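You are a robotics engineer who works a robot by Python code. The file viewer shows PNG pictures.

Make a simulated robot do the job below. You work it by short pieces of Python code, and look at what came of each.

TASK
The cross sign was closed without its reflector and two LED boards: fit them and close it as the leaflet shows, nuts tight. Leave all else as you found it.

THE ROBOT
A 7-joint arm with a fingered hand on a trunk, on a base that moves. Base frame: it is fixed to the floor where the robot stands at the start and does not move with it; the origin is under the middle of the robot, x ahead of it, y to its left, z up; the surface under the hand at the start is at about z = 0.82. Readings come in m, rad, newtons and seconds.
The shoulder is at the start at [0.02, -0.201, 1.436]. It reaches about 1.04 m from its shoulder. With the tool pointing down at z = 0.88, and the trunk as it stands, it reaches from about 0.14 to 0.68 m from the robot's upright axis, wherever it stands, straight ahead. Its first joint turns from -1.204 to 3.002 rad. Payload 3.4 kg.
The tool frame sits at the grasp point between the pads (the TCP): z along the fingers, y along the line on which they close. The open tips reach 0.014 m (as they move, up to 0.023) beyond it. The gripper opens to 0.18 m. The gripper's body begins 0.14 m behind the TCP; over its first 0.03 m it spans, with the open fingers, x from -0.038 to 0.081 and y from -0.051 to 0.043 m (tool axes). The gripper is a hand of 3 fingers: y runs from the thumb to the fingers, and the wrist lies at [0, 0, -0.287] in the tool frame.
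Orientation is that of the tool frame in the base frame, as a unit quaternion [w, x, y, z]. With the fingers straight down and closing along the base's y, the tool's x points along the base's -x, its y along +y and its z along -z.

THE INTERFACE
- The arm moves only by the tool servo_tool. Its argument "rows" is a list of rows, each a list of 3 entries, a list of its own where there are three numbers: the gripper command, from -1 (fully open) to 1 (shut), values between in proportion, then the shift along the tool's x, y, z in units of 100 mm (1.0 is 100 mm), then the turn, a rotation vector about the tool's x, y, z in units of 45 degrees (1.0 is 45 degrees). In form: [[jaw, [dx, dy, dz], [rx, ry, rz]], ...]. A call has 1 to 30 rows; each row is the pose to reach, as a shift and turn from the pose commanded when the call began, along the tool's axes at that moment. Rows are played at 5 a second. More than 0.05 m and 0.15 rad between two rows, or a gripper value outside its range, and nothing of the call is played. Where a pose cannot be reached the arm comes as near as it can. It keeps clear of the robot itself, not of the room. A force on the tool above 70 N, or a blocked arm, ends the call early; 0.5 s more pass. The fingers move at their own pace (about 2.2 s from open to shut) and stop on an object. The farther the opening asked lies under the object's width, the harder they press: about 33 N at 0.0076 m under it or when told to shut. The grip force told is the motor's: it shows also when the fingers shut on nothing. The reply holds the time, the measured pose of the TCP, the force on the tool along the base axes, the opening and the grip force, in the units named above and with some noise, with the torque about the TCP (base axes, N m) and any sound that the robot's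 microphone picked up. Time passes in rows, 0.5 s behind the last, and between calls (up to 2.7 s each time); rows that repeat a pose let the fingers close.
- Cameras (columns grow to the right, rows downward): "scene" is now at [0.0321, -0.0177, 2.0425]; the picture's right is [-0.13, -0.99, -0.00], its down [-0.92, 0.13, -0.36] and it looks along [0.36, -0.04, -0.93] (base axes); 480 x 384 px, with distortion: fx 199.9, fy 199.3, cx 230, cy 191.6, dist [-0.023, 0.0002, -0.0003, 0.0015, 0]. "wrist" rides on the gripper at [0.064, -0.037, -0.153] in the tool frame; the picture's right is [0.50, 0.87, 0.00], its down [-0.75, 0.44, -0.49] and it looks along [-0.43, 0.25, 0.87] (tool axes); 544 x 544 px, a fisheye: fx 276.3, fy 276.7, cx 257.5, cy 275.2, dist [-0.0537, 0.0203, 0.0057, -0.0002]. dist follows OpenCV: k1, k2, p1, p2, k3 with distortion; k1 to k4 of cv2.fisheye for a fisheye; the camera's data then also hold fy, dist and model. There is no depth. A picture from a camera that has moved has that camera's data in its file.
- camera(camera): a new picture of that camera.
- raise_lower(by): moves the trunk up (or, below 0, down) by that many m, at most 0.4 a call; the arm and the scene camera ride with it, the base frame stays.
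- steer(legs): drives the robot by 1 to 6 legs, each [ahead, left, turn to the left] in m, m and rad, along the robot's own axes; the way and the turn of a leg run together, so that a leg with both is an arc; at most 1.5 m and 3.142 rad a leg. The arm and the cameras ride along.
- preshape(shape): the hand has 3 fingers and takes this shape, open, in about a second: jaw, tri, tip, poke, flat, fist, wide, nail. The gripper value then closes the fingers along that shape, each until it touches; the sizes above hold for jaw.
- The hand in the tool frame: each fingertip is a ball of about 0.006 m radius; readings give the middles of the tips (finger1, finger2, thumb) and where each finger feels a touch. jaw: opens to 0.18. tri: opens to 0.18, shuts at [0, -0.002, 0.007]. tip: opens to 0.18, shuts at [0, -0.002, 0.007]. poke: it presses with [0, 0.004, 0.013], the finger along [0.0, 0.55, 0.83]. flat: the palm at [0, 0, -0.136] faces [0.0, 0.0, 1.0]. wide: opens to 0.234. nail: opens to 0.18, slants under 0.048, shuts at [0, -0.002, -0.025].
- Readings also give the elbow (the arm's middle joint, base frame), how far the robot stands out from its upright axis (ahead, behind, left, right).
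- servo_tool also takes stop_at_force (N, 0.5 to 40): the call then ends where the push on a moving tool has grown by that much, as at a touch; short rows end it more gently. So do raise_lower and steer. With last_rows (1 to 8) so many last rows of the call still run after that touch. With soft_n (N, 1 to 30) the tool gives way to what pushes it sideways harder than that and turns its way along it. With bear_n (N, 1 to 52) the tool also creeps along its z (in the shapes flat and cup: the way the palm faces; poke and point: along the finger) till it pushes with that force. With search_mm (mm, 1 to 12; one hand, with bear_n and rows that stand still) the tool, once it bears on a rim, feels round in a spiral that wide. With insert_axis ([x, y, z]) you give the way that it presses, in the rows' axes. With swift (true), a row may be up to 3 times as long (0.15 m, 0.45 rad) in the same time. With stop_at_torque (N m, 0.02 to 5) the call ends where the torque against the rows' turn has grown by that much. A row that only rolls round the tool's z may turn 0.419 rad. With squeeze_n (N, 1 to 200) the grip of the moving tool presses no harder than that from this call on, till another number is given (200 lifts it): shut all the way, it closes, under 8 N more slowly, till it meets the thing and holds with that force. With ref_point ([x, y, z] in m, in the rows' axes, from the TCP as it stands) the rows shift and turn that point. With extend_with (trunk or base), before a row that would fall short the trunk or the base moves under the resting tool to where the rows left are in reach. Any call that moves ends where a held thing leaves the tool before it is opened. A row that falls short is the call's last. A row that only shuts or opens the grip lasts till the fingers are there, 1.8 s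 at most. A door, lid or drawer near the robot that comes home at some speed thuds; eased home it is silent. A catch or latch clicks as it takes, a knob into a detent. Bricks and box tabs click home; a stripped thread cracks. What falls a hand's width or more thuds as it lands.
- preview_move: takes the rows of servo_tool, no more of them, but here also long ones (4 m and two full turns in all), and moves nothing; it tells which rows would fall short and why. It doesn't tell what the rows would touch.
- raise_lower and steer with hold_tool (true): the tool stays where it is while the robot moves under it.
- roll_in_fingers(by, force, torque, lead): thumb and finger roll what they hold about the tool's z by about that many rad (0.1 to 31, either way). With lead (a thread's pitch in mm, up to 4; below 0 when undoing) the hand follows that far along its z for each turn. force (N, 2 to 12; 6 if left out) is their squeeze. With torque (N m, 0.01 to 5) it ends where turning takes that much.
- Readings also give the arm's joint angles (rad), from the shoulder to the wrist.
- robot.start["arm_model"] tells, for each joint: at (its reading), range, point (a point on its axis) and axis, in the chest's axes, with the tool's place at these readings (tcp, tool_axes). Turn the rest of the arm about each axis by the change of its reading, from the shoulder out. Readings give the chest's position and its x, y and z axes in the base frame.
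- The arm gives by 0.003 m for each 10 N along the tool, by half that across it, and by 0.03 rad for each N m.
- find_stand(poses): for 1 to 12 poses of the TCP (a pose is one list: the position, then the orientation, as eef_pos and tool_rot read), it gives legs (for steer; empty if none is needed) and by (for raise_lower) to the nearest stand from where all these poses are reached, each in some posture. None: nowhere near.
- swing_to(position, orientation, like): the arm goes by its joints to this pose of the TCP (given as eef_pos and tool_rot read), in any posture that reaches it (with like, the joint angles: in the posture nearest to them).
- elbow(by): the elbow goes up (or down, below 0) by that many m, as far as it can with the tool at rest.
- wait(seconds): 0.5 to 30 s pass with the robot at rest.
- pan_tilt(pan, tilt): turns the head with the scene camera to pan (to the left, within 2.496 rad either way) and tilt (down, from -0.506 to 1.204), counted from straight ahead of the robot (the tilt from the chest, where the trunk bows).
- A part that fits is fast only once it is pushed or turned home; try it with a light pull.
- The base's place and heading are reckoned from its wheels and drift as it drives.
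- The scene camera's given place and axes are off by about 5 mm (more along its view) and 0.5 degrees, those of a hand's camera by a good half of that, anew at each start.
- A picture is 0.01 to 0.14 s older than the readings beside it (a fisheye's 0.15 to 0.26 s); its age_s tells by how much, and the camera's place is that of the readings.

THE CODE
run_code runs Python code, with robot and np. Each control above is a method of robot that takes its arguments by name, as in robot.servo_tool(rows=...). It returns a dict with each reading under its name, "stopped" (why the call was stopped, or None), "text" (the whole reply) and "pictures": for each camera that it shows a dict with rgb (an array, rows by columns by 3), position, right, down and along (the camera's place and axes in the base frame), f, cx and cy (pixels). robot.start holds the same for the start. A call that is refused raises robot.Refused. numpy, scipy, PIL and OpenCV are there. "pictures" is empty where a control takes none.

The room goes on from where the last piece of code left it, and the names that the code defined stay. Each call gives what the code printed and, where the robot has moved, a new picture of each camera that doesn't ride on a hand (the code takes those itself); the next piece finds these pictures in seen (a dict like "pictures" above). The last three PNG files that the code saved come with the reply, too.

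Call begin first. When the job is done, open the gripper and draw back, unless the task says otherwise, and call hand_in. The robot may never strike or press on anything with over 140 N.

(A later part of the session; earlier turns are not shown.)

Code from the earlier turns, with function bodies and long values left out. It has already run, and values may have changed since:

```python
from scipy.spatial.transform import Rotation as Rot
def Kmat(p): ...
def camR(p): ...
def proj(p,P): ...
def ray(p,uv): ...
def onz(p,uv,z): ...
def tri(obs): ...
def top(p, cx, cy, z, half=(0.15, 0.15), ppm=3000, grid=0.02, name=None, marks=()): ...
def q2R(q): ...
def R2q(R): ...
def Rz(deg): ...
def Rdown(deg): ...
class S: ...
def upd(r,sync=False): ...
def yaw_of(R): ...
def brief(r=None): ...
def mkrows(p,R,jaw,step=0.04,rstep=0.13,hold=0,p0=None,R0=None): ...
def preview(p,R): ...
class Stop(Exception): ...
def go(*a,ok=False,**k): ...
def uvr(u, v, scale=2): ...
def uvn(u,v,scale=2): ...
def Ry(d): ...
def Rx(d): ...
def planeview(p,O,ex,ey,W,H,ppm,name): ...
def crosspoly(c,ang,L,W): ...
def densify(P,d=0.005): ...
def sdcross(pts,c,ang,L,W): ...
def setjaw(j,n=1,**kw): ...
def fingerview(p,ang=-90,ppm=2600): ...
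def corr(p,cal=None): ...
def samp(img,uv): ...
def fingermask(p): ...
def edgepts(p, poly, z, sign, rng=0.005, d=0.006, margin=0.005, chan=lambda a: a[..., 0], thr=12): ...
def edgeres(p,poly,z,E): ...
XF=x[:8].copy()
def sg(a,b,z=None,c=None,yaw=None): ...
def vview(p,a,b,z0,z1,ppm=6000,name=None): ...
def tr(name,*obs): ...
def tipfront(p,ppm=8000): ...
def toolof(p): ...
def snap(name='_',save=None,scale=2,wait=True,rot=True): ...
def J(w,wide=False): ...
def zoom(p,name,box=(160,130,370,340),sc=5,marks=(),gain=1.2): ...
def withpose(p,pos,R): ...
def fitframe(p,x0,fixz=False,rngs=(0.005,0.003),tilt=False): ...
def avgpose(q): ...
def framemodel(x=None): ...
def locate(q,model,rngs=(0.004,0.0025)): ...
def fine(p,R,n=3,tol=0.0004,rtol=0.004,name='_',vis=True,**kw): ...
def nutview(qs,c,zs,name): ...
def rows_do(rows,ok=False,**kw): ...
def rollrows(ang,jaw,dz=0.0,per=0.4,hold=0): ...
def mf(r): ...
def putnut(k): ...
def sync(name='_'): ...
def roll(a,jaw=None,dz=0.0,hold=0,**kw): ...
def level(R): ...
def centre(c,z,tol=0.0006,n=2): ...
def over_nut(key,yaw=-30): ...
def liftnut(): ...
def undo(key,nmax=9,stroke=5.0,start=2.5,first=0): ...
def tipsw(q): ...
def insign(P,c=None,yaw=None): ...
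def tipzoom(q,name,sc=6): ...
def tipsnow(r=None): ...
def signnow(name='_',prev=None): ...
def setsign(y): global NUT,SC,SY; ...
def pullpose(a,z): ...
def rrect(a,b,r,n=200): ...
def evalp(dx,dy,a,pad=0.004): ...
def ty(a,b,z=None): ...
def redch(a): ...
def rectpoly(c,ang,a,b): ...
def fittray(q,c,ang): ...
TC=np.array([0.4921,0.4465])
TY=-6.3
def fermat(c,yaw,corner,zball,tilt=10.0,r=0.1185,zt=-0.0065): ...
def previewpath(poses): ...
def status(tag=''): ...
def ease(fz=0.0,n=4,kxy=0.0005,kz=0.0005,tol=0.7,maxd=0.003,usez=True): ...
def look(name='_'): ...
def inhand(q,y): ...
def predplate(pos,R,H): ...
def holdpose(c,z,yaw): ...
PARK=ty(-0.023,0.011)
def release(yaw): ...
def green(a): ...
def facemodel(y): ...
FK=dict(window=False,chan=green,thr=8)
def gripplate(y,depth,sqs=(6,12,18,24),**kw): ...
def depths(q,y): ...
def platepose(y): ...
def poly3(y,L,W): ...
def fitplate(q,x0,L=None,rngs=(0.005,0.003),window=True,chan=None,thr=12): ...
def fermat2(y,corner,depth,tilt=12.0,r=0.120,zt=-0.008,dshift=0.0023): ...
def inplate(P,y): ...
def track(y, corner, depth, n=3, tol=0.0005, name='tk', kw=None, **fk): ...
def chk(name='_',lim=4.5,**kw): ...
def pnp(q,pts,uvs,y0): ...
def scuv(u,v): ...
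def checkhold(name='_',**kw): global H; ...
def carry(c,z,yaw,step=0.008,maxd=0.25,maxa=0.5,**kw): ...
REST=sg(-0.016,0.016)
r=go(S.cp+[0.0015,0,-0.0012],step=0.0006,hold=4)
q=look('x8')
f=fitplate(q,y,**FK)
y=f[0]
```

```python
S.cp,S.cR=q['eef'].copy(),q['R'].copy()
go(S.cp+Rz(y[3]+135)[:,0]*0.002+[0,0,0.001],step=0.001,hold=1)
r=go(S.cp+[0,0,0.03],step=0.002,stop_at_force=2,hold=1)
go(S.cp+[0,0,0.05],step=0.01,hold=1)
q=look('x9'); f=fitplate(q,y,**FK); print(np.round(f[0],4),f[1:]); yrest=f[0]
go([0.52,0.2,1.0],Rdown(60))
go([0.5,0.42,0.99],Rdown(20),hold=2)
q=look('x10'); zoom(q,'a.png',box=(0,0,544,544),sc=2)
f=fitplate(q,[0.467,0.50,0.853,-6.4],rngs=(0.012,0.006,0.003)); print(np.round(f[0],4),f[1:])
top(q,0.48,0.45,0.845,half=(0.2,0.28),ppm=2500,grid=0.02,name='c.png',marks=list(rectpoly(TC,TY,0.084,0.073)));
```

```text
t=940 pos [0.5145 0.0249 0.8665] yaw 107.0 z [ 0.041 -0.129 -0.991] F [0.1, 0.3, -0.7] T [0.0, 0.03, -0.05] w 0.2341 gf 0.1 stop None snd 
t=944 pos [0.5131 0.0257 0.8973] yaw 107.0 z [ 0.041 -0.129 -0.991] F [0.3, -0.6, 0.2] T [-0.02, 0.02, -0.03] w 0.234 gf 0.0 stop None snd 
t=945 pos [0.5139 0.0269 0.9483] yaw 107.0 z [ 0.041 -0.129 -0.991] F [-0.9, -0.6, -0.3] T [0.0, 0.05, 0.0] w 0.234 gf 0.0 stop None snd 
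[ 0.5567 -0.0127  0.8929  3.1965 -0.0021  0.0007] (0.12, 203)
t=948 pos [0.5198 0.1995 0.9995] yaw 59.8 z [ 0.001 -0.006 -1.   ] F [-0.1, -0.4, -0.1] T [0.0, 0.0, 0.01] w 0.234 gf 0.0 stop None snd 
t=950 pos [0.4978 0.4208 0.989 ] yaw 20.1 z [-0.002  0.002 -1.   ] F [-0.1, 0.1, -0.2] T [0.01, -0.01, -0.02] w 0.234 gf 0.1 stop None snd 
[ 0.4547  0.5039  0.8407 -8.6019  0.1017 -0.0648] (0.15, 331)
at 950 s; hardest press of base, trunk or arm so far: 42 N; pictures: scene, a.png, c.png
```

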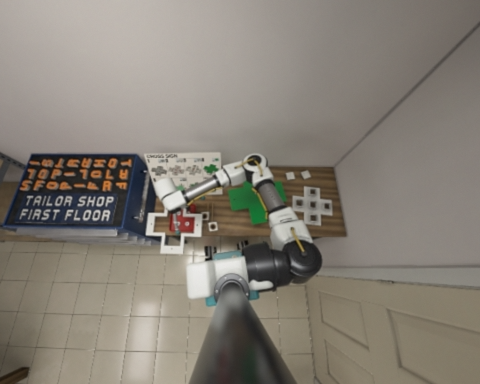

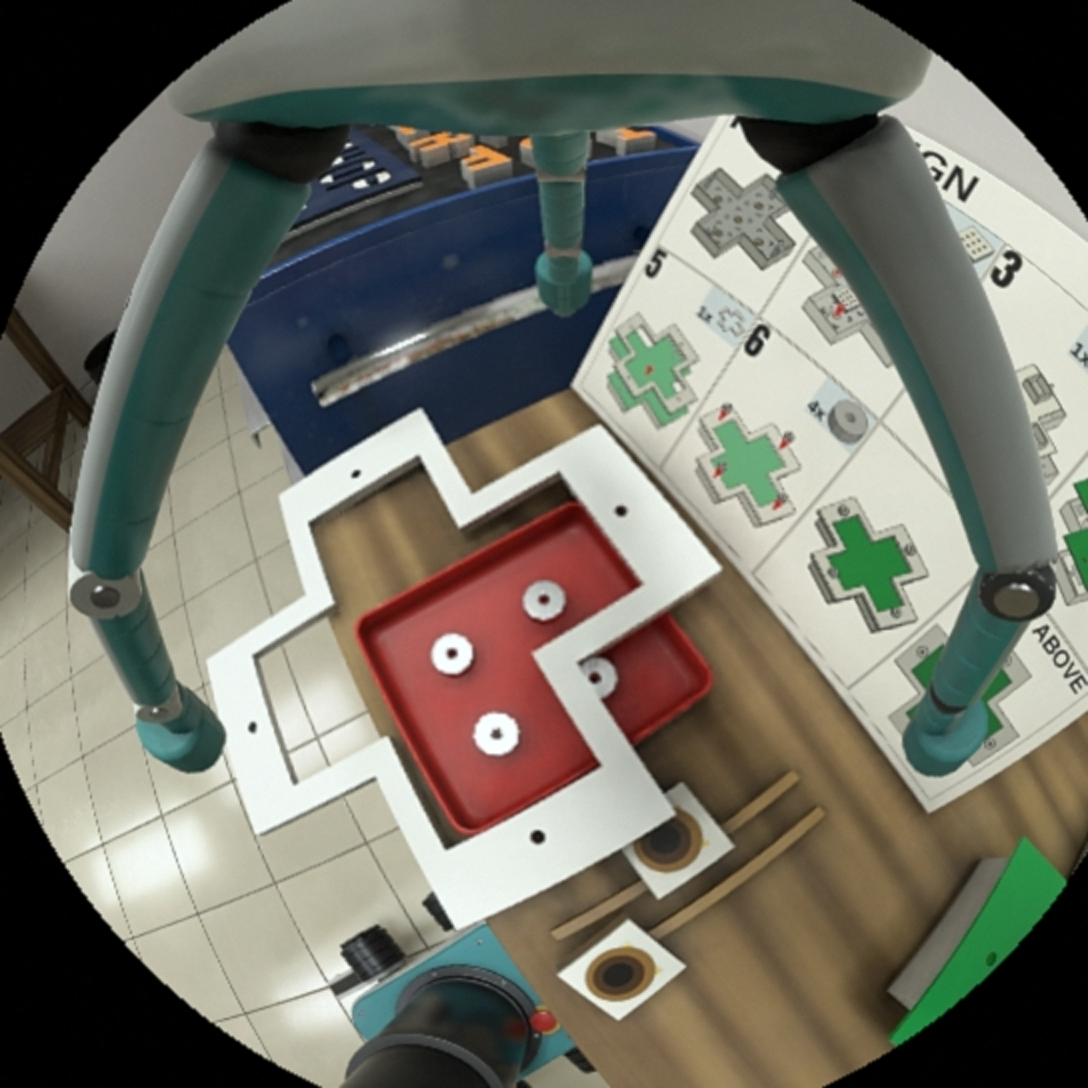

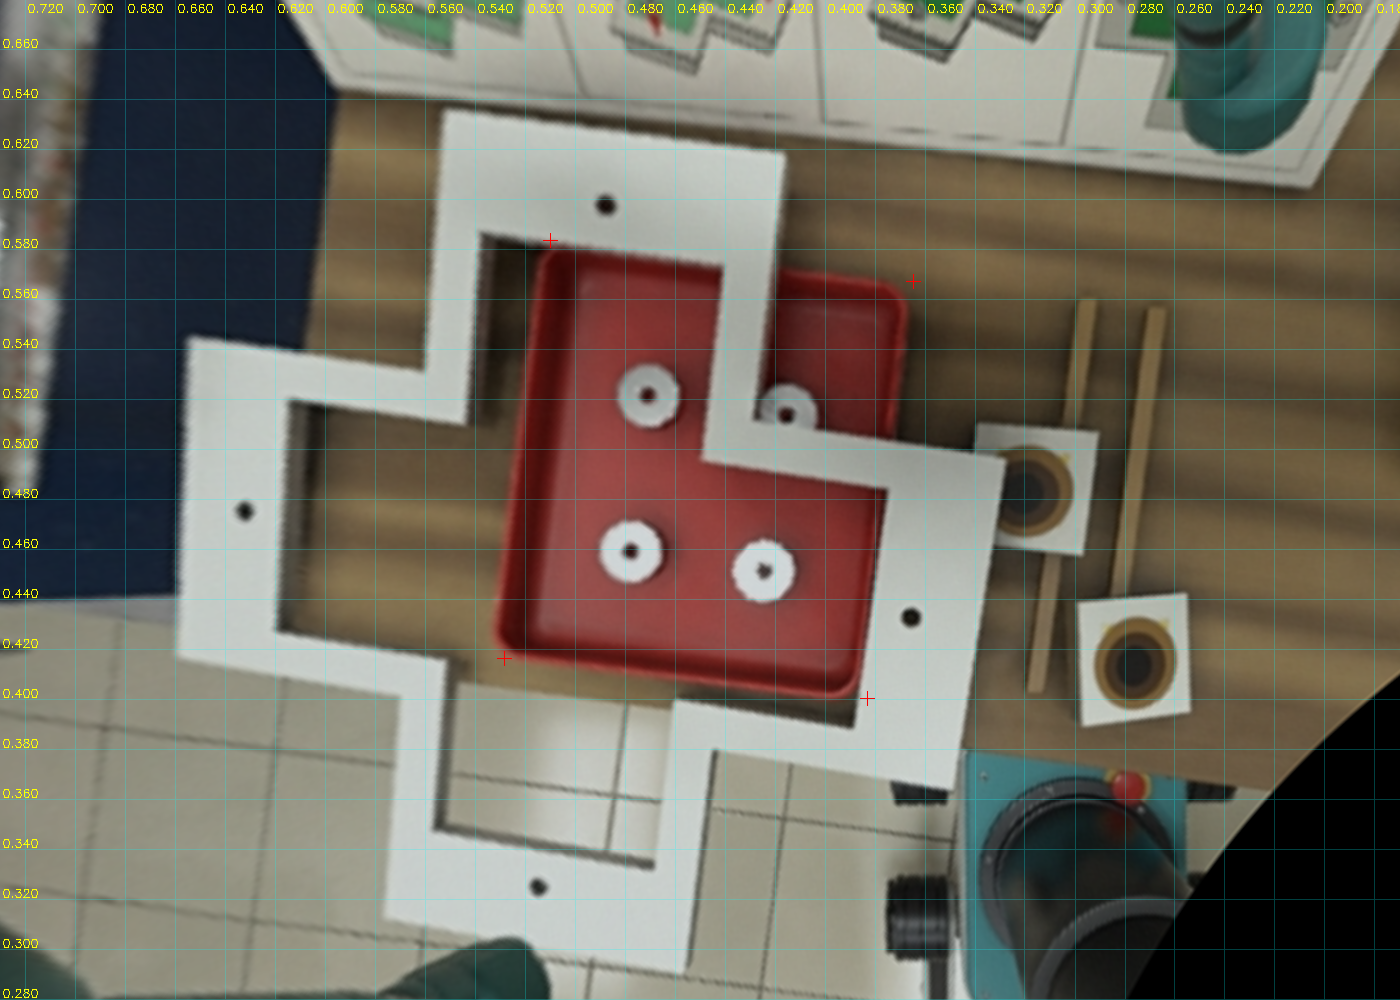

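```python
yfr=f[0].copy(); print(np.round(poly3(yfr,XF[4],XF[5]),3))
def goodfit(q,y,kw,nmin=60,**k):
    f=fitplate(q,y,**kw,**k)
    if f[2]<nmin or f[1]>0.4 or np.linalg.norm(f[0][:3]-y[:3])>0.008 or np.abs(f[0][4:]-np.r_[y,0,0][4:6]).max()>0.05:
        zoom(q,'bad.png',box=(0,0,544,544),sc=2); raise Stop('fit not trusted %s'%(f,))
    return f
def track(y,corner,depth,n=3,tol=0.0005,name='tk',kw=None,**fk):
    kw=FK if kw is None else kw
    for i in range(n+1):
        q=look(name); f=goodfit(q,y,kw); y=f[0]
        p,R=fermat2(y,corner,depth,**fk); e=p-q['eef']; er=Rot.from_matrix(R@q['R'].T).as_rotvec()
        S.cp,S.cR=q['eef'].copy(),q['R'].copy()
        if (np.linalg.norm(e)<tol and np.linalg.norm(er)<0.005) or i==n: break
        assert np.linalg.norm(e)<0.01 and np.linalg.norm(er)<0.06
        g=1 if i==0 else 0.7
        go(q['eef']+e*g,Rot.from_rotvec(er*g).as_matrix()@q['R'],quiet=True,hold=1,step=0.004)
    print('track',i,np.round(e*1000,2),np.round(er*1000,1),np.round(y,4),f[1:],'\n',inplate(tipsw(q),y).tolist()); return q,y
GP=dict(r=0.118,zt=-0.007,dshift=0.0018,tilt=12)
p,R=fermat2(yfr,135,-0.08,**GP); print(p,yaw_of(R),R[:,2]); preview(p,R)
go([0.45,0.48,0.99],Rdown(70),step=0.02)
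go(p,R,step=0.015,hold=1)
q=look('y0'); f=goodfit(q,yfr,{}); yfr=f[0]; print(np.round(yfr,4),f[1:])
p,R=fermat2(yfr,135,-0.016,**GP); go(p,R,step=0.005,hold=1,stop_at_force=3)
q,yfr=track(yfr,135,-0.016,kw={},**GP)
print(np.round(tipsw(q),4),S.last['joint angles'])
zoom(q,'b.png',box=(0,0,544,544),sc=2,marks=list(poly3(yfr,XF[4],XF[5])));
```

```text
[[0.63  0.545 0.856]
 [0.531 0.56  0.845]
 [0.547 0.659 0.84 ]
 [0.414 0.679 0.825]
 [0.399 0.58  0.83 ]
 [0.3   0.595 0.819]
 [0.279 0.462 0.826]
 [0.378 0.447 0.837]
 [0.362 0.348 0.841]
 [0.495 0.328 0.856]
 [0.511 0.427 0.851]
 [0.609 0.412 0.862]]
[0.41035748 0.55830053 0.91867301] 96.4723130322605 [-0.02299567  0.10403681 -0.99430757]
every row is in reach
fingertips at the last pose, as now bent (base frame): [[0.36, 0.444, 0.918], [0.338, 0.657, 0.94], [0.535, 0.571, 0.927]]
t=952 pos [0.4501 0.4806 0.9905] yaw 69.6 z [ 0.004 -0.002 -1.   ] F [-0.4, 0.5, 0.7] T [0.01, 0.04, -0.04] w 0.234 gf 0.1 stop None snd 
t=955 pos [0.4115 0.5592 0.9183] yaw 96.5 z [-0.023  0.103 -0.994] F [0.0, -0.7, -0.3] T [0.0, -0.02, -0.02] w 0.234 gf 0.1 stop None snd 
[ 0.4554  0.5032  0.8421 -8.6592  0.103  -0.0667] (0.1, 240)
t=959 pos [0.4169 0.5532 0.8571] yaw 96.5 z [-0.023  0.103 -0.994] F [0.2, 1.0, 0.3] T [0.0, -0.03, -0.03] w 0.234 gf 0.0 stop None snd 
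track 1 [-0.34  0.2  -0.02] [-0.7 -1.6 -1.6] [ 0.455   0.503   0.842  -8.6946  0.1035 -0.066 ] (0.1, 219) 
 [[-75.2, -77.2, 18.4], [-127.6, 127.5, 57.1], [78.2, 75.2, 17.8]]
[[0.3671 0.4394 0.8556]
 [0.3438 0.6517 0.8782]
 [0.5417 0.5666 0.8647]] [1.093, -0.363, -1.988, 1.45, 1.117, -1.204, -1.281]
at 960 s; hardest press of base, trunk or arm so far: 42 N; pictures: scene, b.png
```

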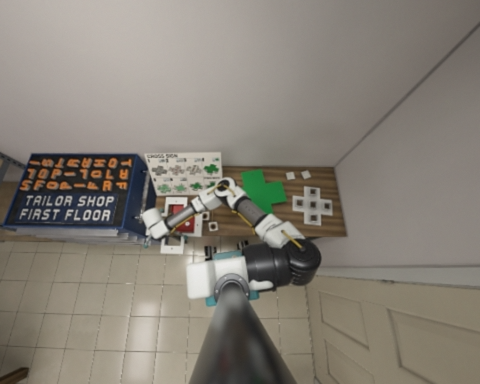

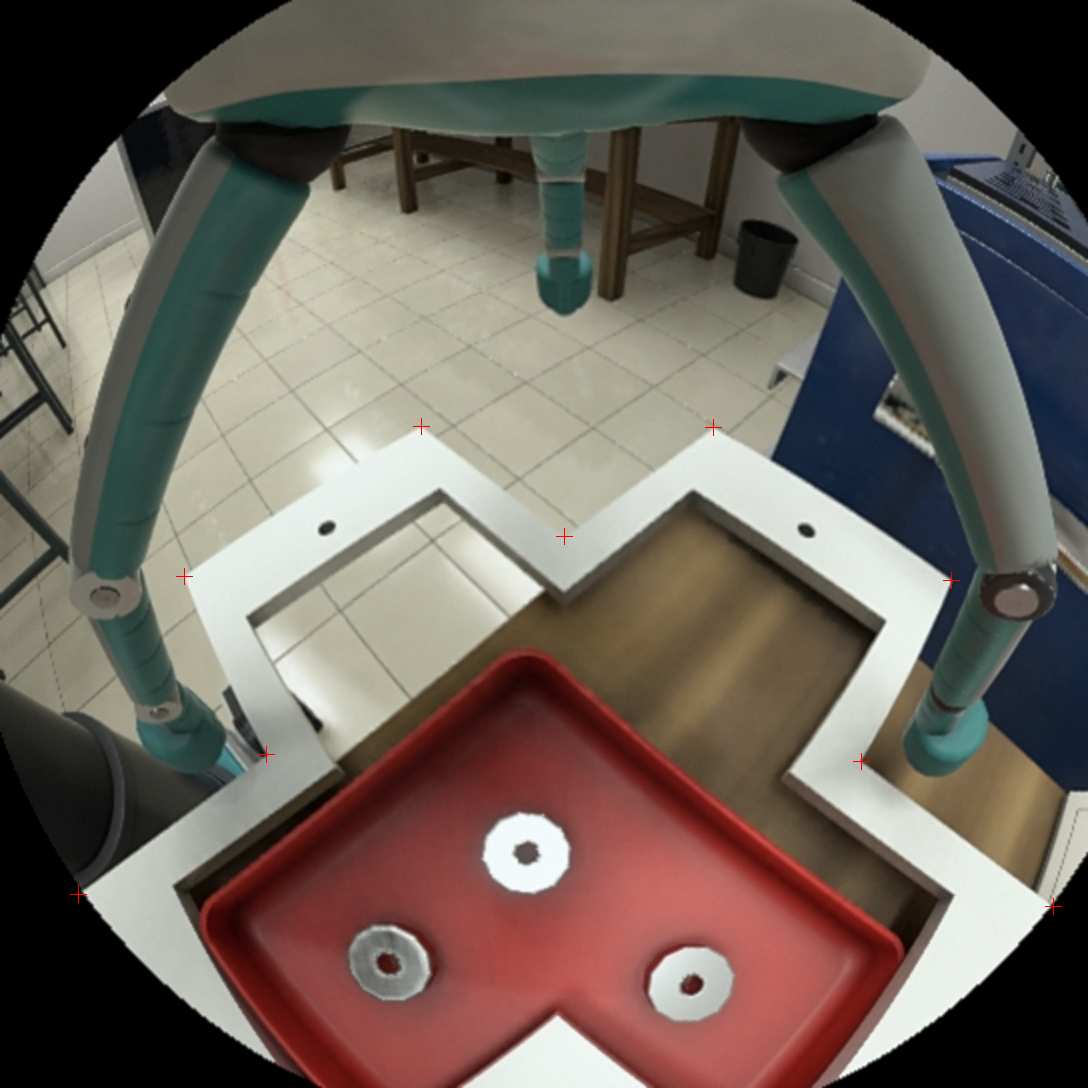

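```python
def lower_and_close(y,depth,kw,sqs=(14,24),**G):
    for dep in (0.0,depth):
        p,R=fermat2(y,135,dep,**G)
        r=go(p,S.cR,step=0.0015,stop_at_force=2,ok=True,hold=2)
        q,y2=track(y,135,dep,n=1 if dep==0 else 0,tol=0.0007,kw=kw,**G); print('moved',np.round(y2-y,4),mf(S.last),S.last.get('touch')); y=y2
        if r['stopped']: raise Stop('touched on the way down')
    r=setjaw(1,25,squeeze_n=6)
    if r['gripper_force']<4: r=setjaw(1,15,squeeze_n=6)
    status(6)
    q=look(); f=goodfit(q,y,kw,nmin=45); y=f[0]; print(np.round(y,4),f[1:],inplate(tipsw(q),y).tolist())
    for sq in sqs:
        setjaw(1,6,squeeze_n=sq); status(sq)
        assert S.last['width']>0.15
    q=look(); f=goodfit(q,y,kw,nmin=45); y=f[0]; print(np.round(y,4),f[1:],inplate(tipsw(q),y).tolist())
    S.cp,S.cR=q['eef'].copy(),q['R'].copy()
    return q,y
q,y=lower_and_close(yfr,0.006,{},**GP); H=inhand(q,y); tipzoom(q,'a.png')
```

```text
t=963 pos [0.4183 0.5523 0.8404] yaw 96.5 z [-0.023  0.103 -0.994] F [-0.2, -0.5, 0.0] T [0.01, 0.01, -0.01] w 0.234 gf 0.0 stop None snd 
track 0 [ 0.13 -0.15  0.47] [-0.7 -1.4 -1.7] [ 0.4552  0.5032  0.8425 -8.6913  0.1038 -0.0664] (0.11, 202) 
 [[-75.8, -76.9, 1.9], [-128.1, 127.8, 40.6], [77.6, 75.5, 1.4]]
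moved [ 0.0002  0.0002  0.0005  0.0033  0.0002 -0.0004] [ 0.02 -0.05 -0.02] None
t=965 pos [0.4198 0.5523 0.8351] yaw 96.5 z [-0.023  0.103 -0.994] F [-0.4, -0.8, -0.2] T [0.0, -0.01, -0.02] w 0.234 gf 0.0 stop None snd 
track 0 [ 0.21  0.74 -0.4 ] [-1.1 -1.5 -1.7] [ 0.4554  0.5032  0.8422 -8.6949  0.1031 -0.0668] (0.1, 197) 
 [[-75.6, -77.8, -3.3], [-128.0, 126.9, 35.5], [77.7, 74.6, -3.8]]
moved [ 0.0003 -0.     -0.0003 -0.0036 -0.0007 -0.0003] [-0.15  0.13  0.1 ] None
6 w 0.1841 gf 6.1 F [-0.16 -0.16  0.91] T [0.0, -0.02, 0.02] 
    tips [[0.1018, 0.0604, -0.0083], [-0.0353, 0.0193, 0.0067], [0.0002, -0.1182, -0.0069]] 
    touch [[0.0986, 0.0581, -0.0112], [-0.0324, 0.0177, 0.0077], [0.0002, -0.1127, -0.0119]]
[ 0.4547  0.5033  0.8427 -8.3018  0.0985 -0.068 ] (0.14, 185) [[-74.2, -71.0, -4.1], [-70.0, 72.7, 2.0], [72.5, 72.9, -4.9]]
14 w 0.1829 gf 14.4 F [ 0.61 -0.29  1.72] T [0.02, -0.04, 0.02] 
    tips [[0.1002, 0.0593, -0.0075], [-0.0341, 0.0199, 0.0068], [0.0005, -0.1172, -0.0072]] 
    touch [[0.0976, 0.0583, -0.0101], [-0.0321, 0.018, 0.0079], [0.0001, -0.1124, -0.011]]
24 w 0.1825 gf 23.5 F [ 0.56 -0.65  3.32] T [0.25, 0.0, 0.02] 
    tips [[0.101, 0.0593, -0.0071], [-0.0331, 0.021, 0.0084], [0.0001, -0.1162, -0.0063]] 
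    touch [[0.0977, 0.058, -0.0099], [-0.0311, 0.0179, 0.0093], [-0.0004, -0.1118, -0.0099]]
[ 0.453   0.503   0.8427 -8.3501  0.1039 -0.0601] (0.11, 184) [[-73.7, -69.7, -4.8], [-68.2, 69.1, 3.4], [71.2, 72.4, -4.5]]
at 978 s; hardest press of base, trunk or arm so far: 42 N; pictures: scene, a.png
```

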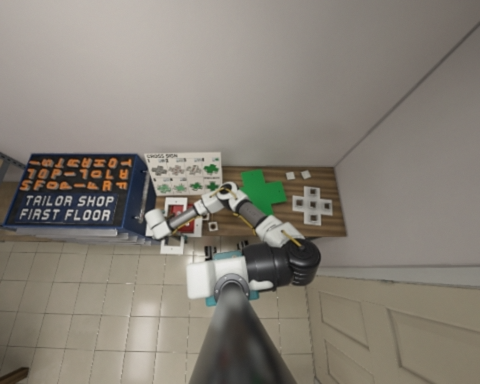

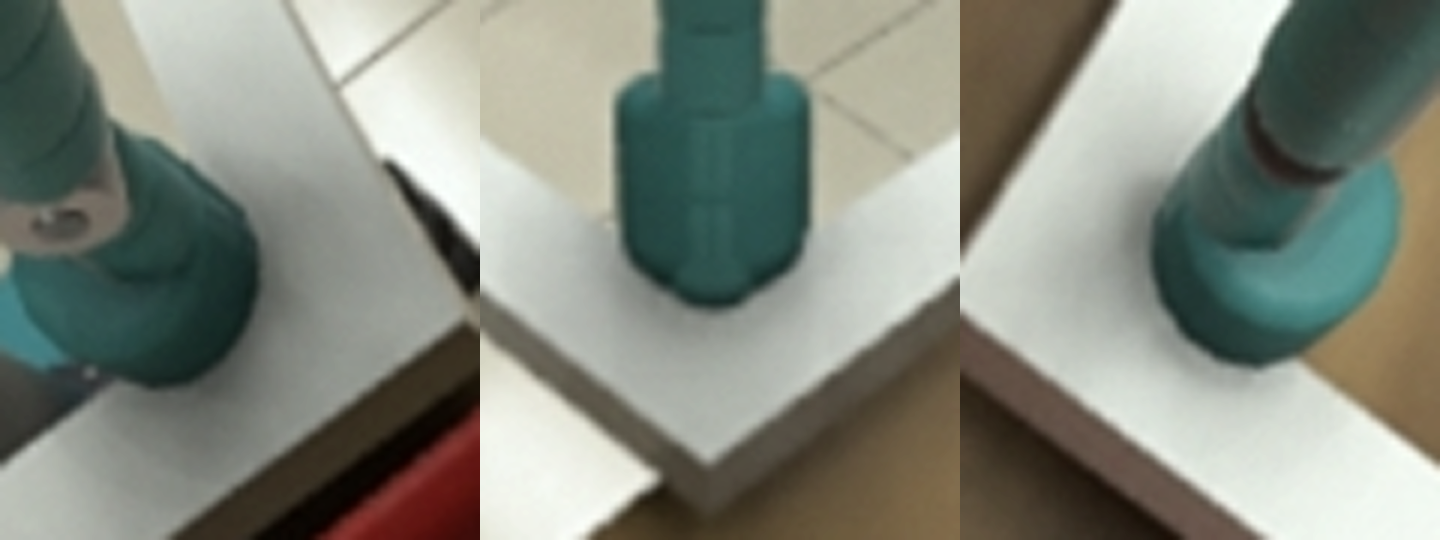

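```python
def open_up():
    for sq in (14,7,3): setjaw(1,4,squeeze_n=sq)
    setjaw(-1,5)
open_up(); status('open')
GP=dict(r=0.118,zt=-0.007,dshift=0.0015,tilt=10.2)
go(S.cp+[0,0,0.006],step=0.002,hold=1,stop_at_force=2)
q,yfr=track(y,135,0.0,kw={},**GP)
q,y=lower_and_close(yfr,0.0065,{},**GP); H=inhand(q,y); tipzoom(q,'a.png')
```

```text
open w 0.234 gf 0.0 F [-0.16  0.    0.54] T [0.03, -0.01, -0.02] 
    tips [[0.1075, 0.063, -0.0101], [-0.1083, 0.0621, -0.0103], [-0.0005, -0.1239, -0.0079]] 
    touch None
t=987 pos [0.4196 0.5502 0.8409] yaw 96.1 z [-0.021  0.099 -0.995] F [-0.5, -0.8, -1.0] T [0.0, -0.02, -0.01] w 0.234 gf 0.0 stop None snd 
track 3 [-0.41  0.18  0.06] [ 1.2 -1.9  0.8] [ 0.4542  0.502   0.8427 -8.7015  0.0975 -0.0693] (0.12, 199) 
 [[-75.1, -77.8, 2.7], [-127.8, 128.8, 35.7], [77.3, 75.1, 0.1]]
t=992 pos [0.4189 0.5536 0.8395] yaw 96.2 z [-0.01   0.073 -0.997] F [-0.6, 0.6, 0.2] T [-0.01, 0.0, -0.01] w 0.234 gf 0.0 stop None snd 
track 1 [ 0.    0.32 -0.34] [-6.4  6.7  0.4] [ 0.4539  0.5029  0.8427 -8.6842  0.0978 -0.0679] (0.11, 201) 
 [[-75.5, -78.0, 1.9], [-128.3, 128.4, 36.3], [77.0, 74.8, 1.7]]
moved [-0.0003  0.0009 -0.0001  0.0173  0.0003  0.0014] [-0.24 -0.51  0.08] None
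t=995 pos [0.4178 0.5507 0.8322] yaw 96.4 z [-0.002  0.082 -0.997] F [-0.3, -0.1, 0.4] T [0.0, 0.0, 0.01] w 0.234 gf 0.1 stop None snd 
track 0 [ 0.43 -0.1   0.75] [-6.4  7.1  0.7] [ 0.4539  0.5025  0.8428 -8.6939  0.0972 -0.0687] (0.12, 191) 
 [[-76.2, -77.6, -5.7], [-128.9, 128.8, 28.7], [76.4, 75.1, -5.8]]
moved [ 0.     -0.0004  0.0001 -0.0097 -0.0006 -0.0008] [-0.08 -0.18 -0.06] None
6 w 0.1879 gf 6.3 F [-0.34 -0.05  0.59] T [-0.04, -0.05, -0.02] 
    tips [[0.1021, 0.0586, -0.0085], [-0.0331, 0.0193, 0.0072], [0.0003, -0.1213, -0.008]] 
    touch [[0.0981, 0.057, -0.0123], [-0.0303, 0.0188, 0.0067], [-0.0016, -0.1156, -0.0131]]
[ 0.4544  0.502   0.8429 -8.7694  0.0989 -0.0689] (0.13, 188) [[-74.0, -70.7, -6.2], [-71.8, 70.9, -3.6], [73.5, 74.2, -5.5]]
14 w 0.1851 gf 14.0 F [ 0.48 -0.15  0.96] T [-0.03, -0.02, -0.03] 
    tips [[0.1024, 0.0593, -0.0075], [-0.0334, 0.0185, 0.0073], [0.0004, -0.1202, -0.0064]] 
    touch [[0.0986, 0.0573, -0.0116], [-0.0303, 0.018, 0.0065], [-0.0006, -0.1142, -0.0121]]
24 w 0.1837 gf 23.7 F [ 0.82 -0.23  1.53] T [-0.04, -0.12, 0.05] 
    tips [[0.1008, 0.0585, -0.0074], [-0.0334, 0.0185, 0.0073], [0.0008, -0.1177, -0.0069]] 
    touch [[0.0984, 0.0582, -0.011], [-0.0295, 0.0181, 0.0077], [-0.0009, -0.1134, -0.0117]]
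[ 0.4534  0.5028  0.8425 -8.6505  0.0982 -0.0665] (0.13, 193) [[-73.2, -69.3, -7.1], [-69.7, 71.4, -3.6], [71.5, 72.5, -5.5]]
at 1008 s; hardest press of base, trunk or arm so far: 42 N; pictures: scene, a.png
```

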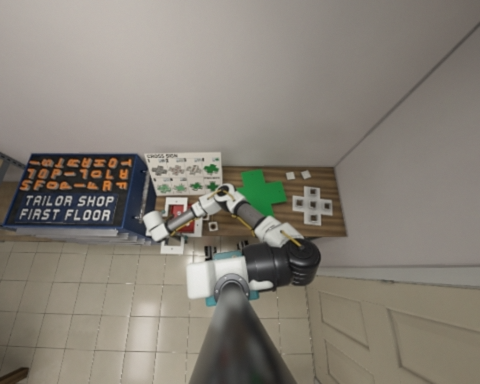

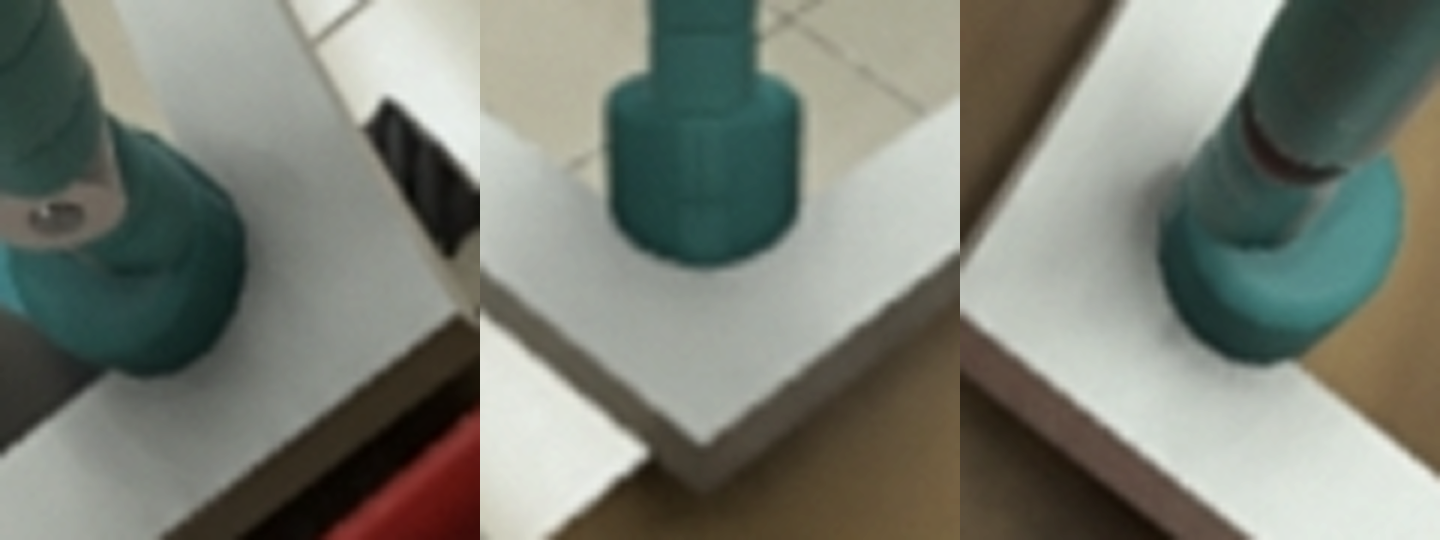

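```python
r=go(S.cp+[0,0,0.008],step=0.001,stop_at_force=8,hold=3); q,y=chk('y2',lim=3)
r=go(S.cp+[0.002,-0.002,0.016],step=0.002,stop_at_force=4,hold=2); q,y=chk('y3',lim=3)
S.cp,S.cR=q['eef'].copy(),q['R'].copy()
carry((0.462,0.48),0.872,-7,step=0.004,hold=1); q,y=chk('y4',lim=3)
S.cp,S.cR=q['eef'].copy(),q['R'].copy()
carry(PARK,0.864,TY,step=0.003,hold=1); q,y=chk('y5',lim=3)
print(np.round(insign(y[:3],TC,TY),4))
top(q,0.48,0.46,0.845,half=(0.2,0.2),ppm=2500,grid=0.02,name='c.png',marks=list(rectpoly(TC,TY,0.084,0.073)));
```

```text
t=1011 pos [0.4188 0.5497 0.8399] yaw 96.3 z [ 0.001  0.077 -0.997] F [0.3, -0.6, -2.1] T [0.08, 0.05, 0.02] w 0.1817 gf 24.3 stop None snd 
plate [ 0.452   0.5025  0.8498 -8.8246  0.0918 -0.0742] (0.14, 185) slip mm [-0.36  1.07  0.52] mrad [-2.2  3.1 -2.9] F [-0.45 -0.15 -1.55] T [0.1, 0.08, 0.03] w 0.1829
   depths [7.4 4.1 4.7]
t=1014 pos [0.4209 0.5489 0.8569] yaw 96.4 z [ 0.003  0.078 -0.997] F [0.3, -0.6, -3.1] T [0.14, 0.08, 0.0] w 0.1829 gf 23.9 stop None snd 
plate [ 0.4551  0.5013  0.8662 -8.5636  0.0963 -0.0736] (0.14, 180) slip mm [ 0.26 -0.7  -0.23] mrad [ 0.1 -4.   2.5] F [ 0.01 -0.28 -1.78] T [0.09, 0.12, 0.01] w 0.183
   depths [7.  4.  5.7]
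t=1017 pos [0.4248 0.5268 0.8694] yaw 97.7 z [-0.099  0.15  -0.984] F [1.2, 0.2, -2.1] T [0.11, 0.05, 0.01] w 0.1826 gf 24.4 stop None snd 
plate [ 0.4621  0.4798  0.8717 -6.9093  0.0006 -0.0001] (0.14, 199) slip mm [ 0.05 -0.17  0.06] mrad [-2.6 -1.8 -1.4] F [ 0.03 -0.14 -2.37] T [0.13, 0.06, 0.0] w 0.1827
   depths [6.9 3.6 5.1]
t=1020 pos [0.4342 0.5059 0.8616] yaw 98.1 z [-0.106  0.152 -0.983] F [-0.2, -0.2, -2.2] T [0.07, 0.05, -0.02] w 0.1821 gf 23.9 stop None snd 
plate [ 0.4712  0.4588  0.8638 -6.3626 -0.0035  0.0026] (0.13, 204) slip mm [-0.02  0.22  0.06] mrad [0.1 0.8 1.3] F [ 0.3   0.31 -1.99] T [0.1, 0.05, 0.04] w 0.1821
   depths [6.9 3.6 5.1]
[[-0.0222  0.01    0.8638]]
at 1021 s; hardest press of base, trunk or arm so far: 42 N; pictures: scene, c.png
```

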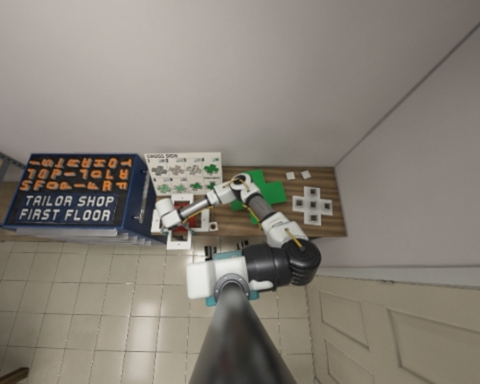

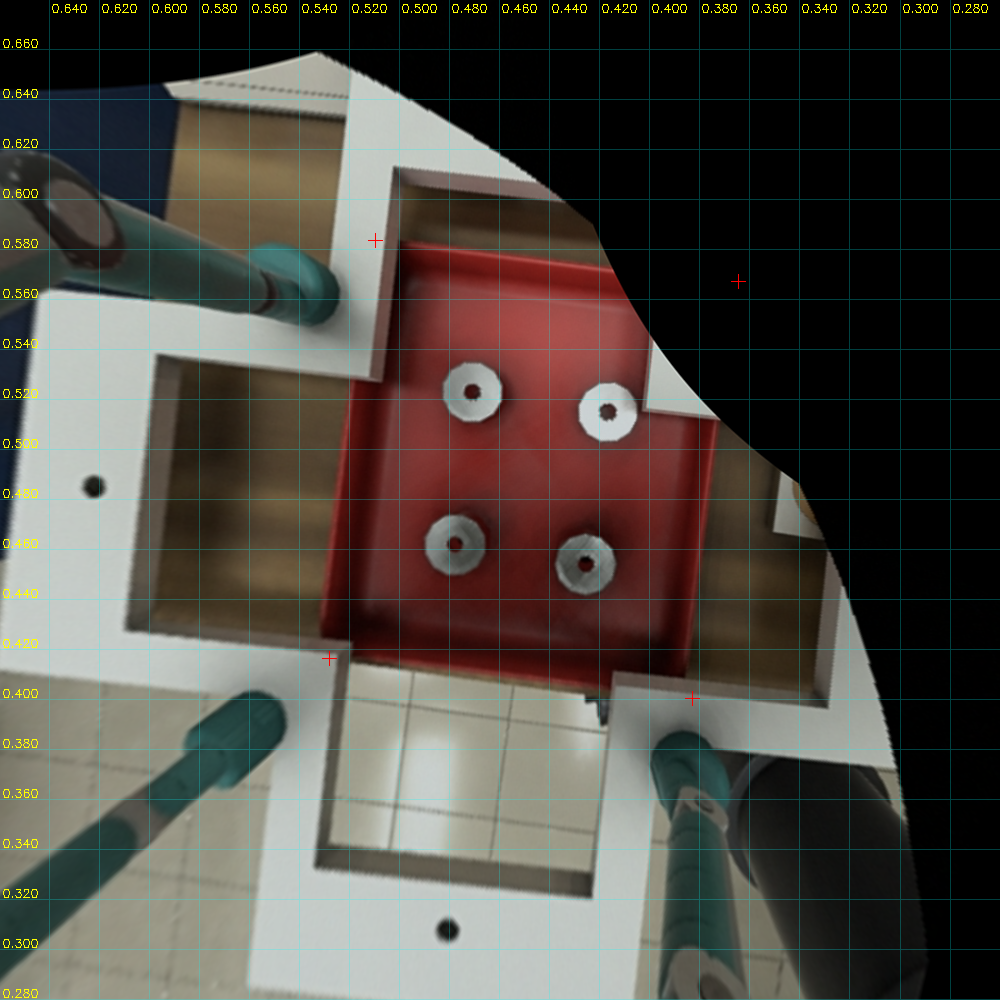

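```python
TC=np.array([0.4923,0.4488]); PARK=ty(-0.0235,0.011)
S.cp,S.cR=q['eef'].copy(),q['R'].copy()
carry(PARK,0.860,TY,step=0.002,hold=1)
r=go(S.cp+[0,0,-0.012],step=0.001,stop_at_force=3,ok=True)
q,y=checkhold('y6'); print(np.round(insign(y[:3],TC,TY),4))
assert r['stopped'] and y[2]<0.856
S.cp,S.cR=q['eef'].copy(),q['R'].copy()
release(TY)
q=look('y7'); f=goodfit(q,y,{}); print(np.round(f[0],4),f[1:]); FRP=f[0].copy()
zoom(q,'b.png',box=(0,0,544,544),sc=2);
```

```text
t=1022 pos [0.4314 0.5089 0.8579] yaw 98.2 z [-0.101  0.145 -0.984] F [-0.4, -0.2, -2.0] T [0.12, 0.05, -0.01] w 0.1822 gf 24.2 stop None snd 
t=1025 pos [0.4319 0.5092 0.8504] yaw 98.3 z [-0.099  0.145 -0.984] F [-0.2, 0.3, -0.1] T [0.12, 0.0, 0.04] w 0.1822 gf 24.1 stop stopped in row 10: the force on the tool changed by as much as was asked; the commanded pose now lies on the row's line, as far along as the tool got snd 
plate [ 0.4688  0.4617  0.854  -6.4096  0.0031 -0.0017] (0.12, 188) slip mm [-0.12  0.16 -0.06] mrad [ 1.  -0.2 -1.9] F [-0.51  0.87  0.19] T [0.16, 0.03, 0.0] w 0.1822
[[-0.0248  0.0102  0.854 ]]
open w 0.2335 gf 0.0 F [-0.06 -0.03 -0.08] T [0.0, 0.04, -0.02] 
    tips [[0.1067, 0.0623, -0.0105], [-0.1073, 0.0618, -0.0096], [-0.0001, -0.1244, -0.0095]] 
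    touch None
t=1035 pos [0.4311 0.5117 0.8699] yaw 98.4 z [-0.097  0.141 -0.985] F [0.1, 0.7, -0.7] T [0.0, -0.03, -0.01] w 0.2335 gf 0.1 stop None snd 
t=1036 pos [0.4304 0.5117 0.9115] yaw 98.2 z [-0.095  0.143 -0.985] F [-0.2, 0.0, 0.3] T [0.01, 0.0, 0.01] w 0.2335 gf 0.1 stop None snd 
[ 0.4701  0.4632  0.8539 -6.5496  0.0036  0.0003] (0.11, 257)
at 1036 s; hardest press of base, trunk or arm so far: 42 N; pictures: scene, b.png
```

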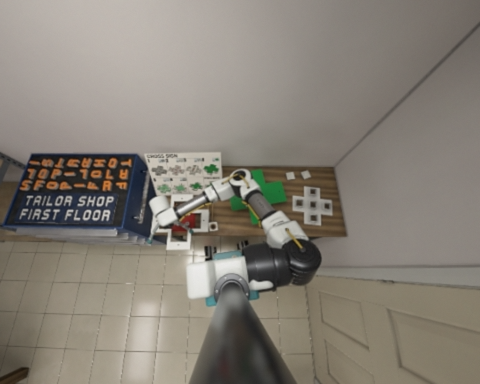

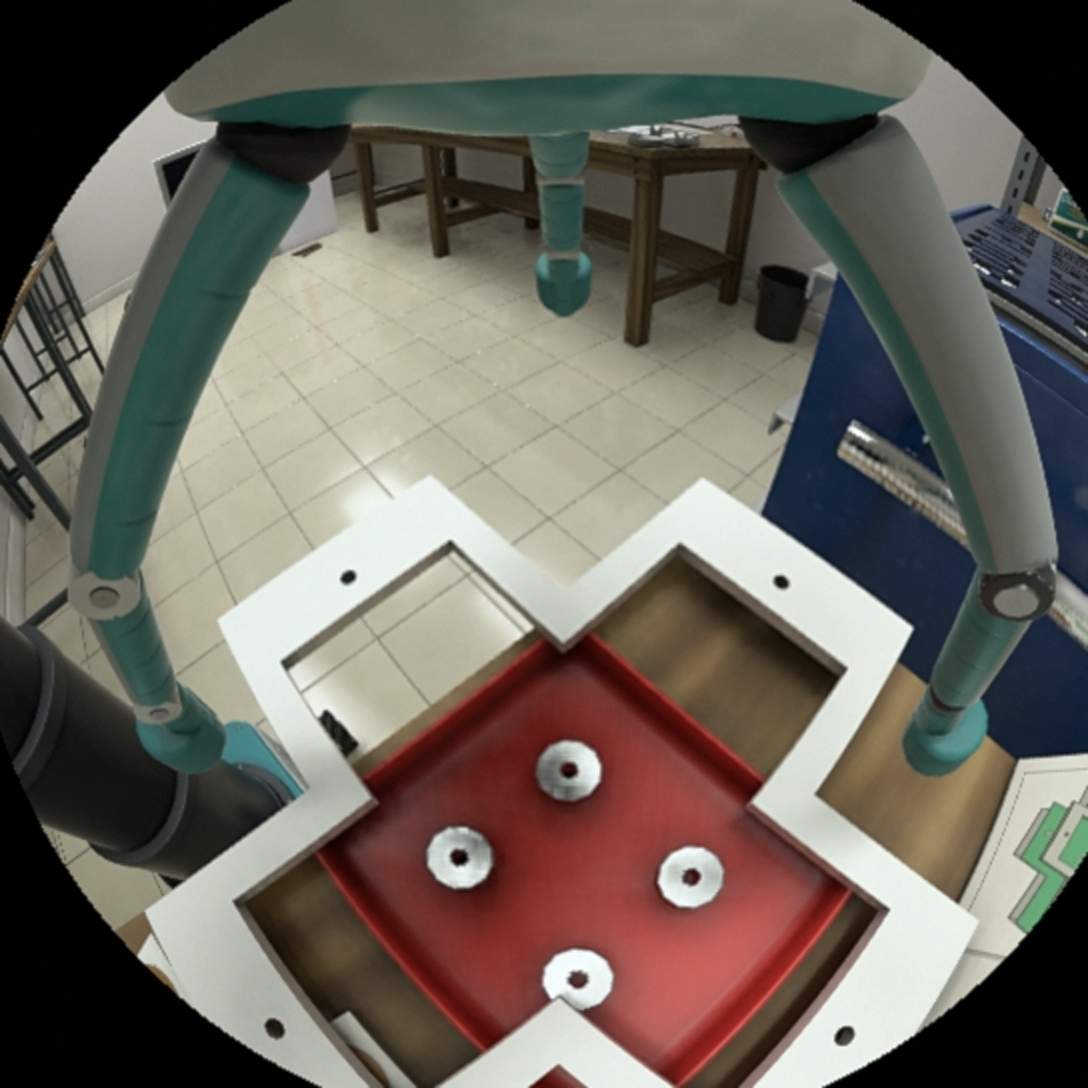

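```python
GF=dict(r=0.118,zt=-0.007,dshift=0.0015,tilt=10.9)
p,R=fermat((0.47,0.3),TY,135,0.96); go(p,R,step=0.03)
p,R=fermat((0.53,0.08),0,135,0.97); go(p,R,step=0.03)
p,R=fermat2(yrest,135,-0.05,**GF); go(p,R,step=0.02,hold=1)
q=look(); yrest=goodfit(q,yrest,FK)[0]
p,R=fermat2(yrest,135,-0.016,**GF); go(p,R,step=0.006,hold=1)
q,yrest=track(yrest,135,-0.016,**GF)
q,y=lower_and_close(yrest,0.0072,FK,**GF); H=inhand(q,y); tipzoom(q,'a.png')
```

```text
t=1038 pos [0.4333 0.3477 0.9619] yaw 98.3 z [-0.111  0.134 -0.985] F [0.1, 0.1, 0.6] T [-0.04, 0.0, -0.02] w 0.2335 gf 0.1 stop None snd 
t=1040 pos [0.4892 0.1238 0.9731] yaw 104.4 z [-0.128  0.121 -0.984] F [-0.3, -0.2, 1.0] T [0.0, 0.0, -0.01] w 0.2335 gf 0.1 stop None snd 
t=1042 pos [0.5106 0.0305 0.9475] yaw 107.7 z [-0.148  0.129 -0.981] F [-0.9, 0.3, 1.1] T [0.03, -0.03, 0.01] w 0.2335 gf 0.1 stop None snd 
t=1044 pos [0.5113 0.0295 0.9133] yaw 107.7 z [-0.147  0.129 -0.981] F [0.5, -0.7, 0.3] T [-0.02, 0.02, 0.02] w 0.2335 gf 0.2 stop None snd 
track 3 [-0.32 -0.54 -0.43] [-1.8  1.   1.5] [ 0.5571 -0.0126  0.8931  3.1958  0.0005  0.0016] (0.12, 136) 
 [[-74.7, -76.3, 19.2], [-127.1, 128.3, 53.6], [78.0, 75.1, 18.5]]
t=1051 pos [0.5126 0.0278 0.8954] yaw 107.7 z [-0.139  0.13  -0.982] F [0.2, 0.0, -0.1] T [0.01, -0.03, 0.01] w 0.2335 gf 0.1 stop None snd 
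track 1 [ 1.15  0.31 -0.14] [ 5.5 -0.9  1.5] [ 0.5569 -0.0125  0.8933  3.2426 -0.0006  0.0006] (0.13, 110) 
 [[-76.2, -77.0, 3.8], [-128.6, 127.8, 36.9], [76.5, 74.3, 1.7]]
moved [-0.0002  0.0001  0.0002  0.0468 -0.001  -0.001 ] [0.47 0.04 0.1 ] None
t=1054 pos [0.5114 0.0272 0.8908] yaw 107.7 z [-0.142  0.123 -0.982] F [1.1, 0.2, 0.2] T [0.0, 0.01, -0.01] w 0.2335 gf 0.1 stop None snd 
track 0 [0.4  0.1  0.54] [ 5.7 -1.4  1.2] [ 0.5576 -0.0126  0.8934  3.2321 -0.0004  0.0017] (0.14, 105) 
 [[-75.5, -76.9, -4.0], [-127.8, 128.0, 29.0], [77.3, 74.5, -6.3]]
moved [ 0.0007 -0.0002  0.0001 -0.0105  0.0002  0.0011] [-0.05 -0.02 -0.04] None
6 w 0.1851 gf 5.7 F [ 0.12 -0.27  1.07] T [0.07, -0.07, -0.01] 
    tips [[0.1033, 0.0596, -0.0085], [-0.0348, 0.0191, 0.0069], [0.0003, -0.1195, -0.0069]] 
    touch [[0.0992, 0.0571, -0.0124], [-0.0329, 0.0175, 0.0073], [-0.0003, -0.1124, -0.0136]]
[ 0.5573 -0.0135  0.8933  3.5275 -0.0005  0.0014] (0.14, 93) [[-73.8, -71.6, -5.5], [-70.3, 73.1, -2.4], [73.2, 73.6, -7.7]]
14 w 0.1836 gf 13.9 F [ 0.78 -0.44  1.83] T [0.04, -0.13, 0.01] 
    tips [[0.1019, 0.059, -0.0084], [-0.0343, 0.0202, 0.0072], [0.0002, -0.1165, -0.0073]] 
    touch [[0.0988, 0.0569, -0.0119], [-0.0316, 0.0181, 0.0071], [-0.0004, -0.1118, -0.0133]]
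24 w 0.1826 gf 24.4 F [ 0.81 -1.2   2.3 ] T [0.05, -0.17, 0.01] 
    tips [[0.1018, 0.059, -0.0068], [-0.0332, 0.0198, 0.0074], [0.0002, -0.1165, -0.0073]] 
    touch [[0.0979, 0.0563, -0.0124], [-0.0316, 0.0186, 0.0067], [0.0, -0.1126, -0.013]]
[ 0.5569 -0.0128  0.8938  3.4508 -0.0008  0.0002] (0.12, 96) [[-73.6, -69.0, -6.2], [-70.7, 72.0, -2.4], [70.6, 72.3, -6.2]]
at 1068 s; hardest press of base, trunk or arm so far: 42 N; pictures: scene, a.png
```

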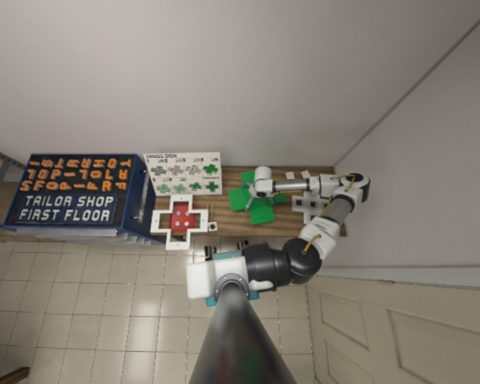

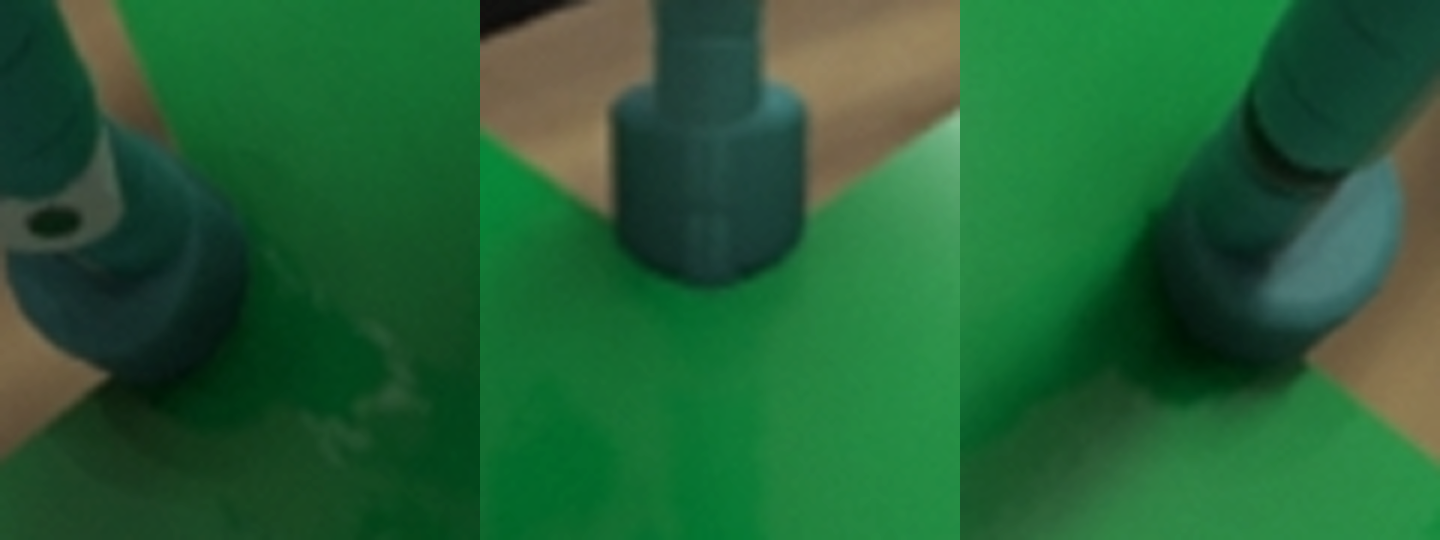

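```python
r=go(S.cp+[0,0,0.008],step=0.001,stop_at_force=8,hold=3); q,y=chk('z1',lim=3,**FK)
def jiggle(n=24,amp=0.007):
    rows=[]
    for i in range(1,n+1):
        d=S.cR.T@np.array([amp*np.sin(2*np.pi*i/8),-amp*np.sin(2*np.pi*i/8),0]); rows.append([S.jaw,(d*10).tolist(),[0,0,0]])
    return rows_do(rows)
for k in range(2):
    jiggle(); q,y=chk('z2',lim=3,**FK)
setjaw(1,5,squeeze_n=200); status('full'); q,y=chk('z3',lim=3,**FK)
for k in range(2):
    jiggle(); q,y=chk('z4',lim=3,**FK)
```

```text
t=1070 pos [0.5115 0.0282 0.8981] yaw 107.7 z [-0.144  0.124 -0.982] F [0.0, -0.4, -2.9] T [0.09, 0.11, -0.01] w 0.1827 gf 24.3 stop None snd 
plate [ 0.5565 -0.0111  0.8991  3.2974 -0.0141  0.0039] (0.12, 95) slip mm [-0.56 -0.22  0.86] mrad [ 0.9  5.4 -4. ] F [-0.14  0.   -2.76] T [0.14, 0.09, 0.01] w 0.1824
   depths [5.8 2.9 5.1]
plate [ 0.5562 -0.0133  0.8979  3.5002 -0.0139  0.0004] (0.13, 97) slip mm [0.36 0.47 0.1 ] mrad [-2.5 -0.1  2.8] F [ 0.16  0.16 -2.67] T [0.09, 0.11, 0.0] w 0.1819
   depths [5.8 3.3 4.8]
plate [ 0.5573 -0.0131  0.8988  3.5095 -0.012  -0.0027] (0.12, 97) slip mm [ 0.16 -0.07  0.07] mrad [-4.2 -2.2  0.5] F [ 0.01 -0.5  -2.68] T [0.11, 0.1, -0.01] w 0.1815
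   depths [4.8 3.2 4.6]
full w 0.1814 gf 32.7 F [-0.03 -0.16 -2.61] T [0.12, 0.13, 0.0] 
    tips [[0.1009, 0.06, -0.0086], [-0.0327, 0.0203, 0.0092], [-0.0006, -0.1147, -0.0059]] 
    touch [[0.098, 0.0578, -0.0105], [-0.0321, 0.0193, 0.0081], [0.0002, -0.1106, -0.0113]]
plate [ 0.5565 -0.0131  0.8985  3.5364 -0.0161 -0.0034] (0.14, 97) slip mm [-0.18  0.66  0.36] mrad [-0.5  4.2  0.5] F [-0.14  0.21 -2.34] T [0.13, 0.12, -0.05] w 0.1814
   depths [4.3 3.4 5.1]
plate [ 0.5559 -0.0128  0.8997  3.5031 -0.017  -0.0026] (0.13, 97) slip mm [-0.03  0.06  0.17] mrad [ 0.2  0.9 -0.2] F [-0.44  0.13 -2.5 ] T [0.09, 0.11, 0.0] w 0.1814
   depths [4.2 3.3 4.9]
plate [ 0.5556 -0.0134  0.8985  3.442  -0.0175 -0.003 ] (0.14, 97) slip mm [-0.07 -0.    0.08] mrad [ 0.3  1.4 -1.1] F [-0.14  0.22 -2.59] T [0.12, 0.07, 0.01] w 0.1814
   depths [4.2 3.4 4.7]
at 1097 s; hardest press of base, trunk or arm so far: 42 N; pictures: scene
```

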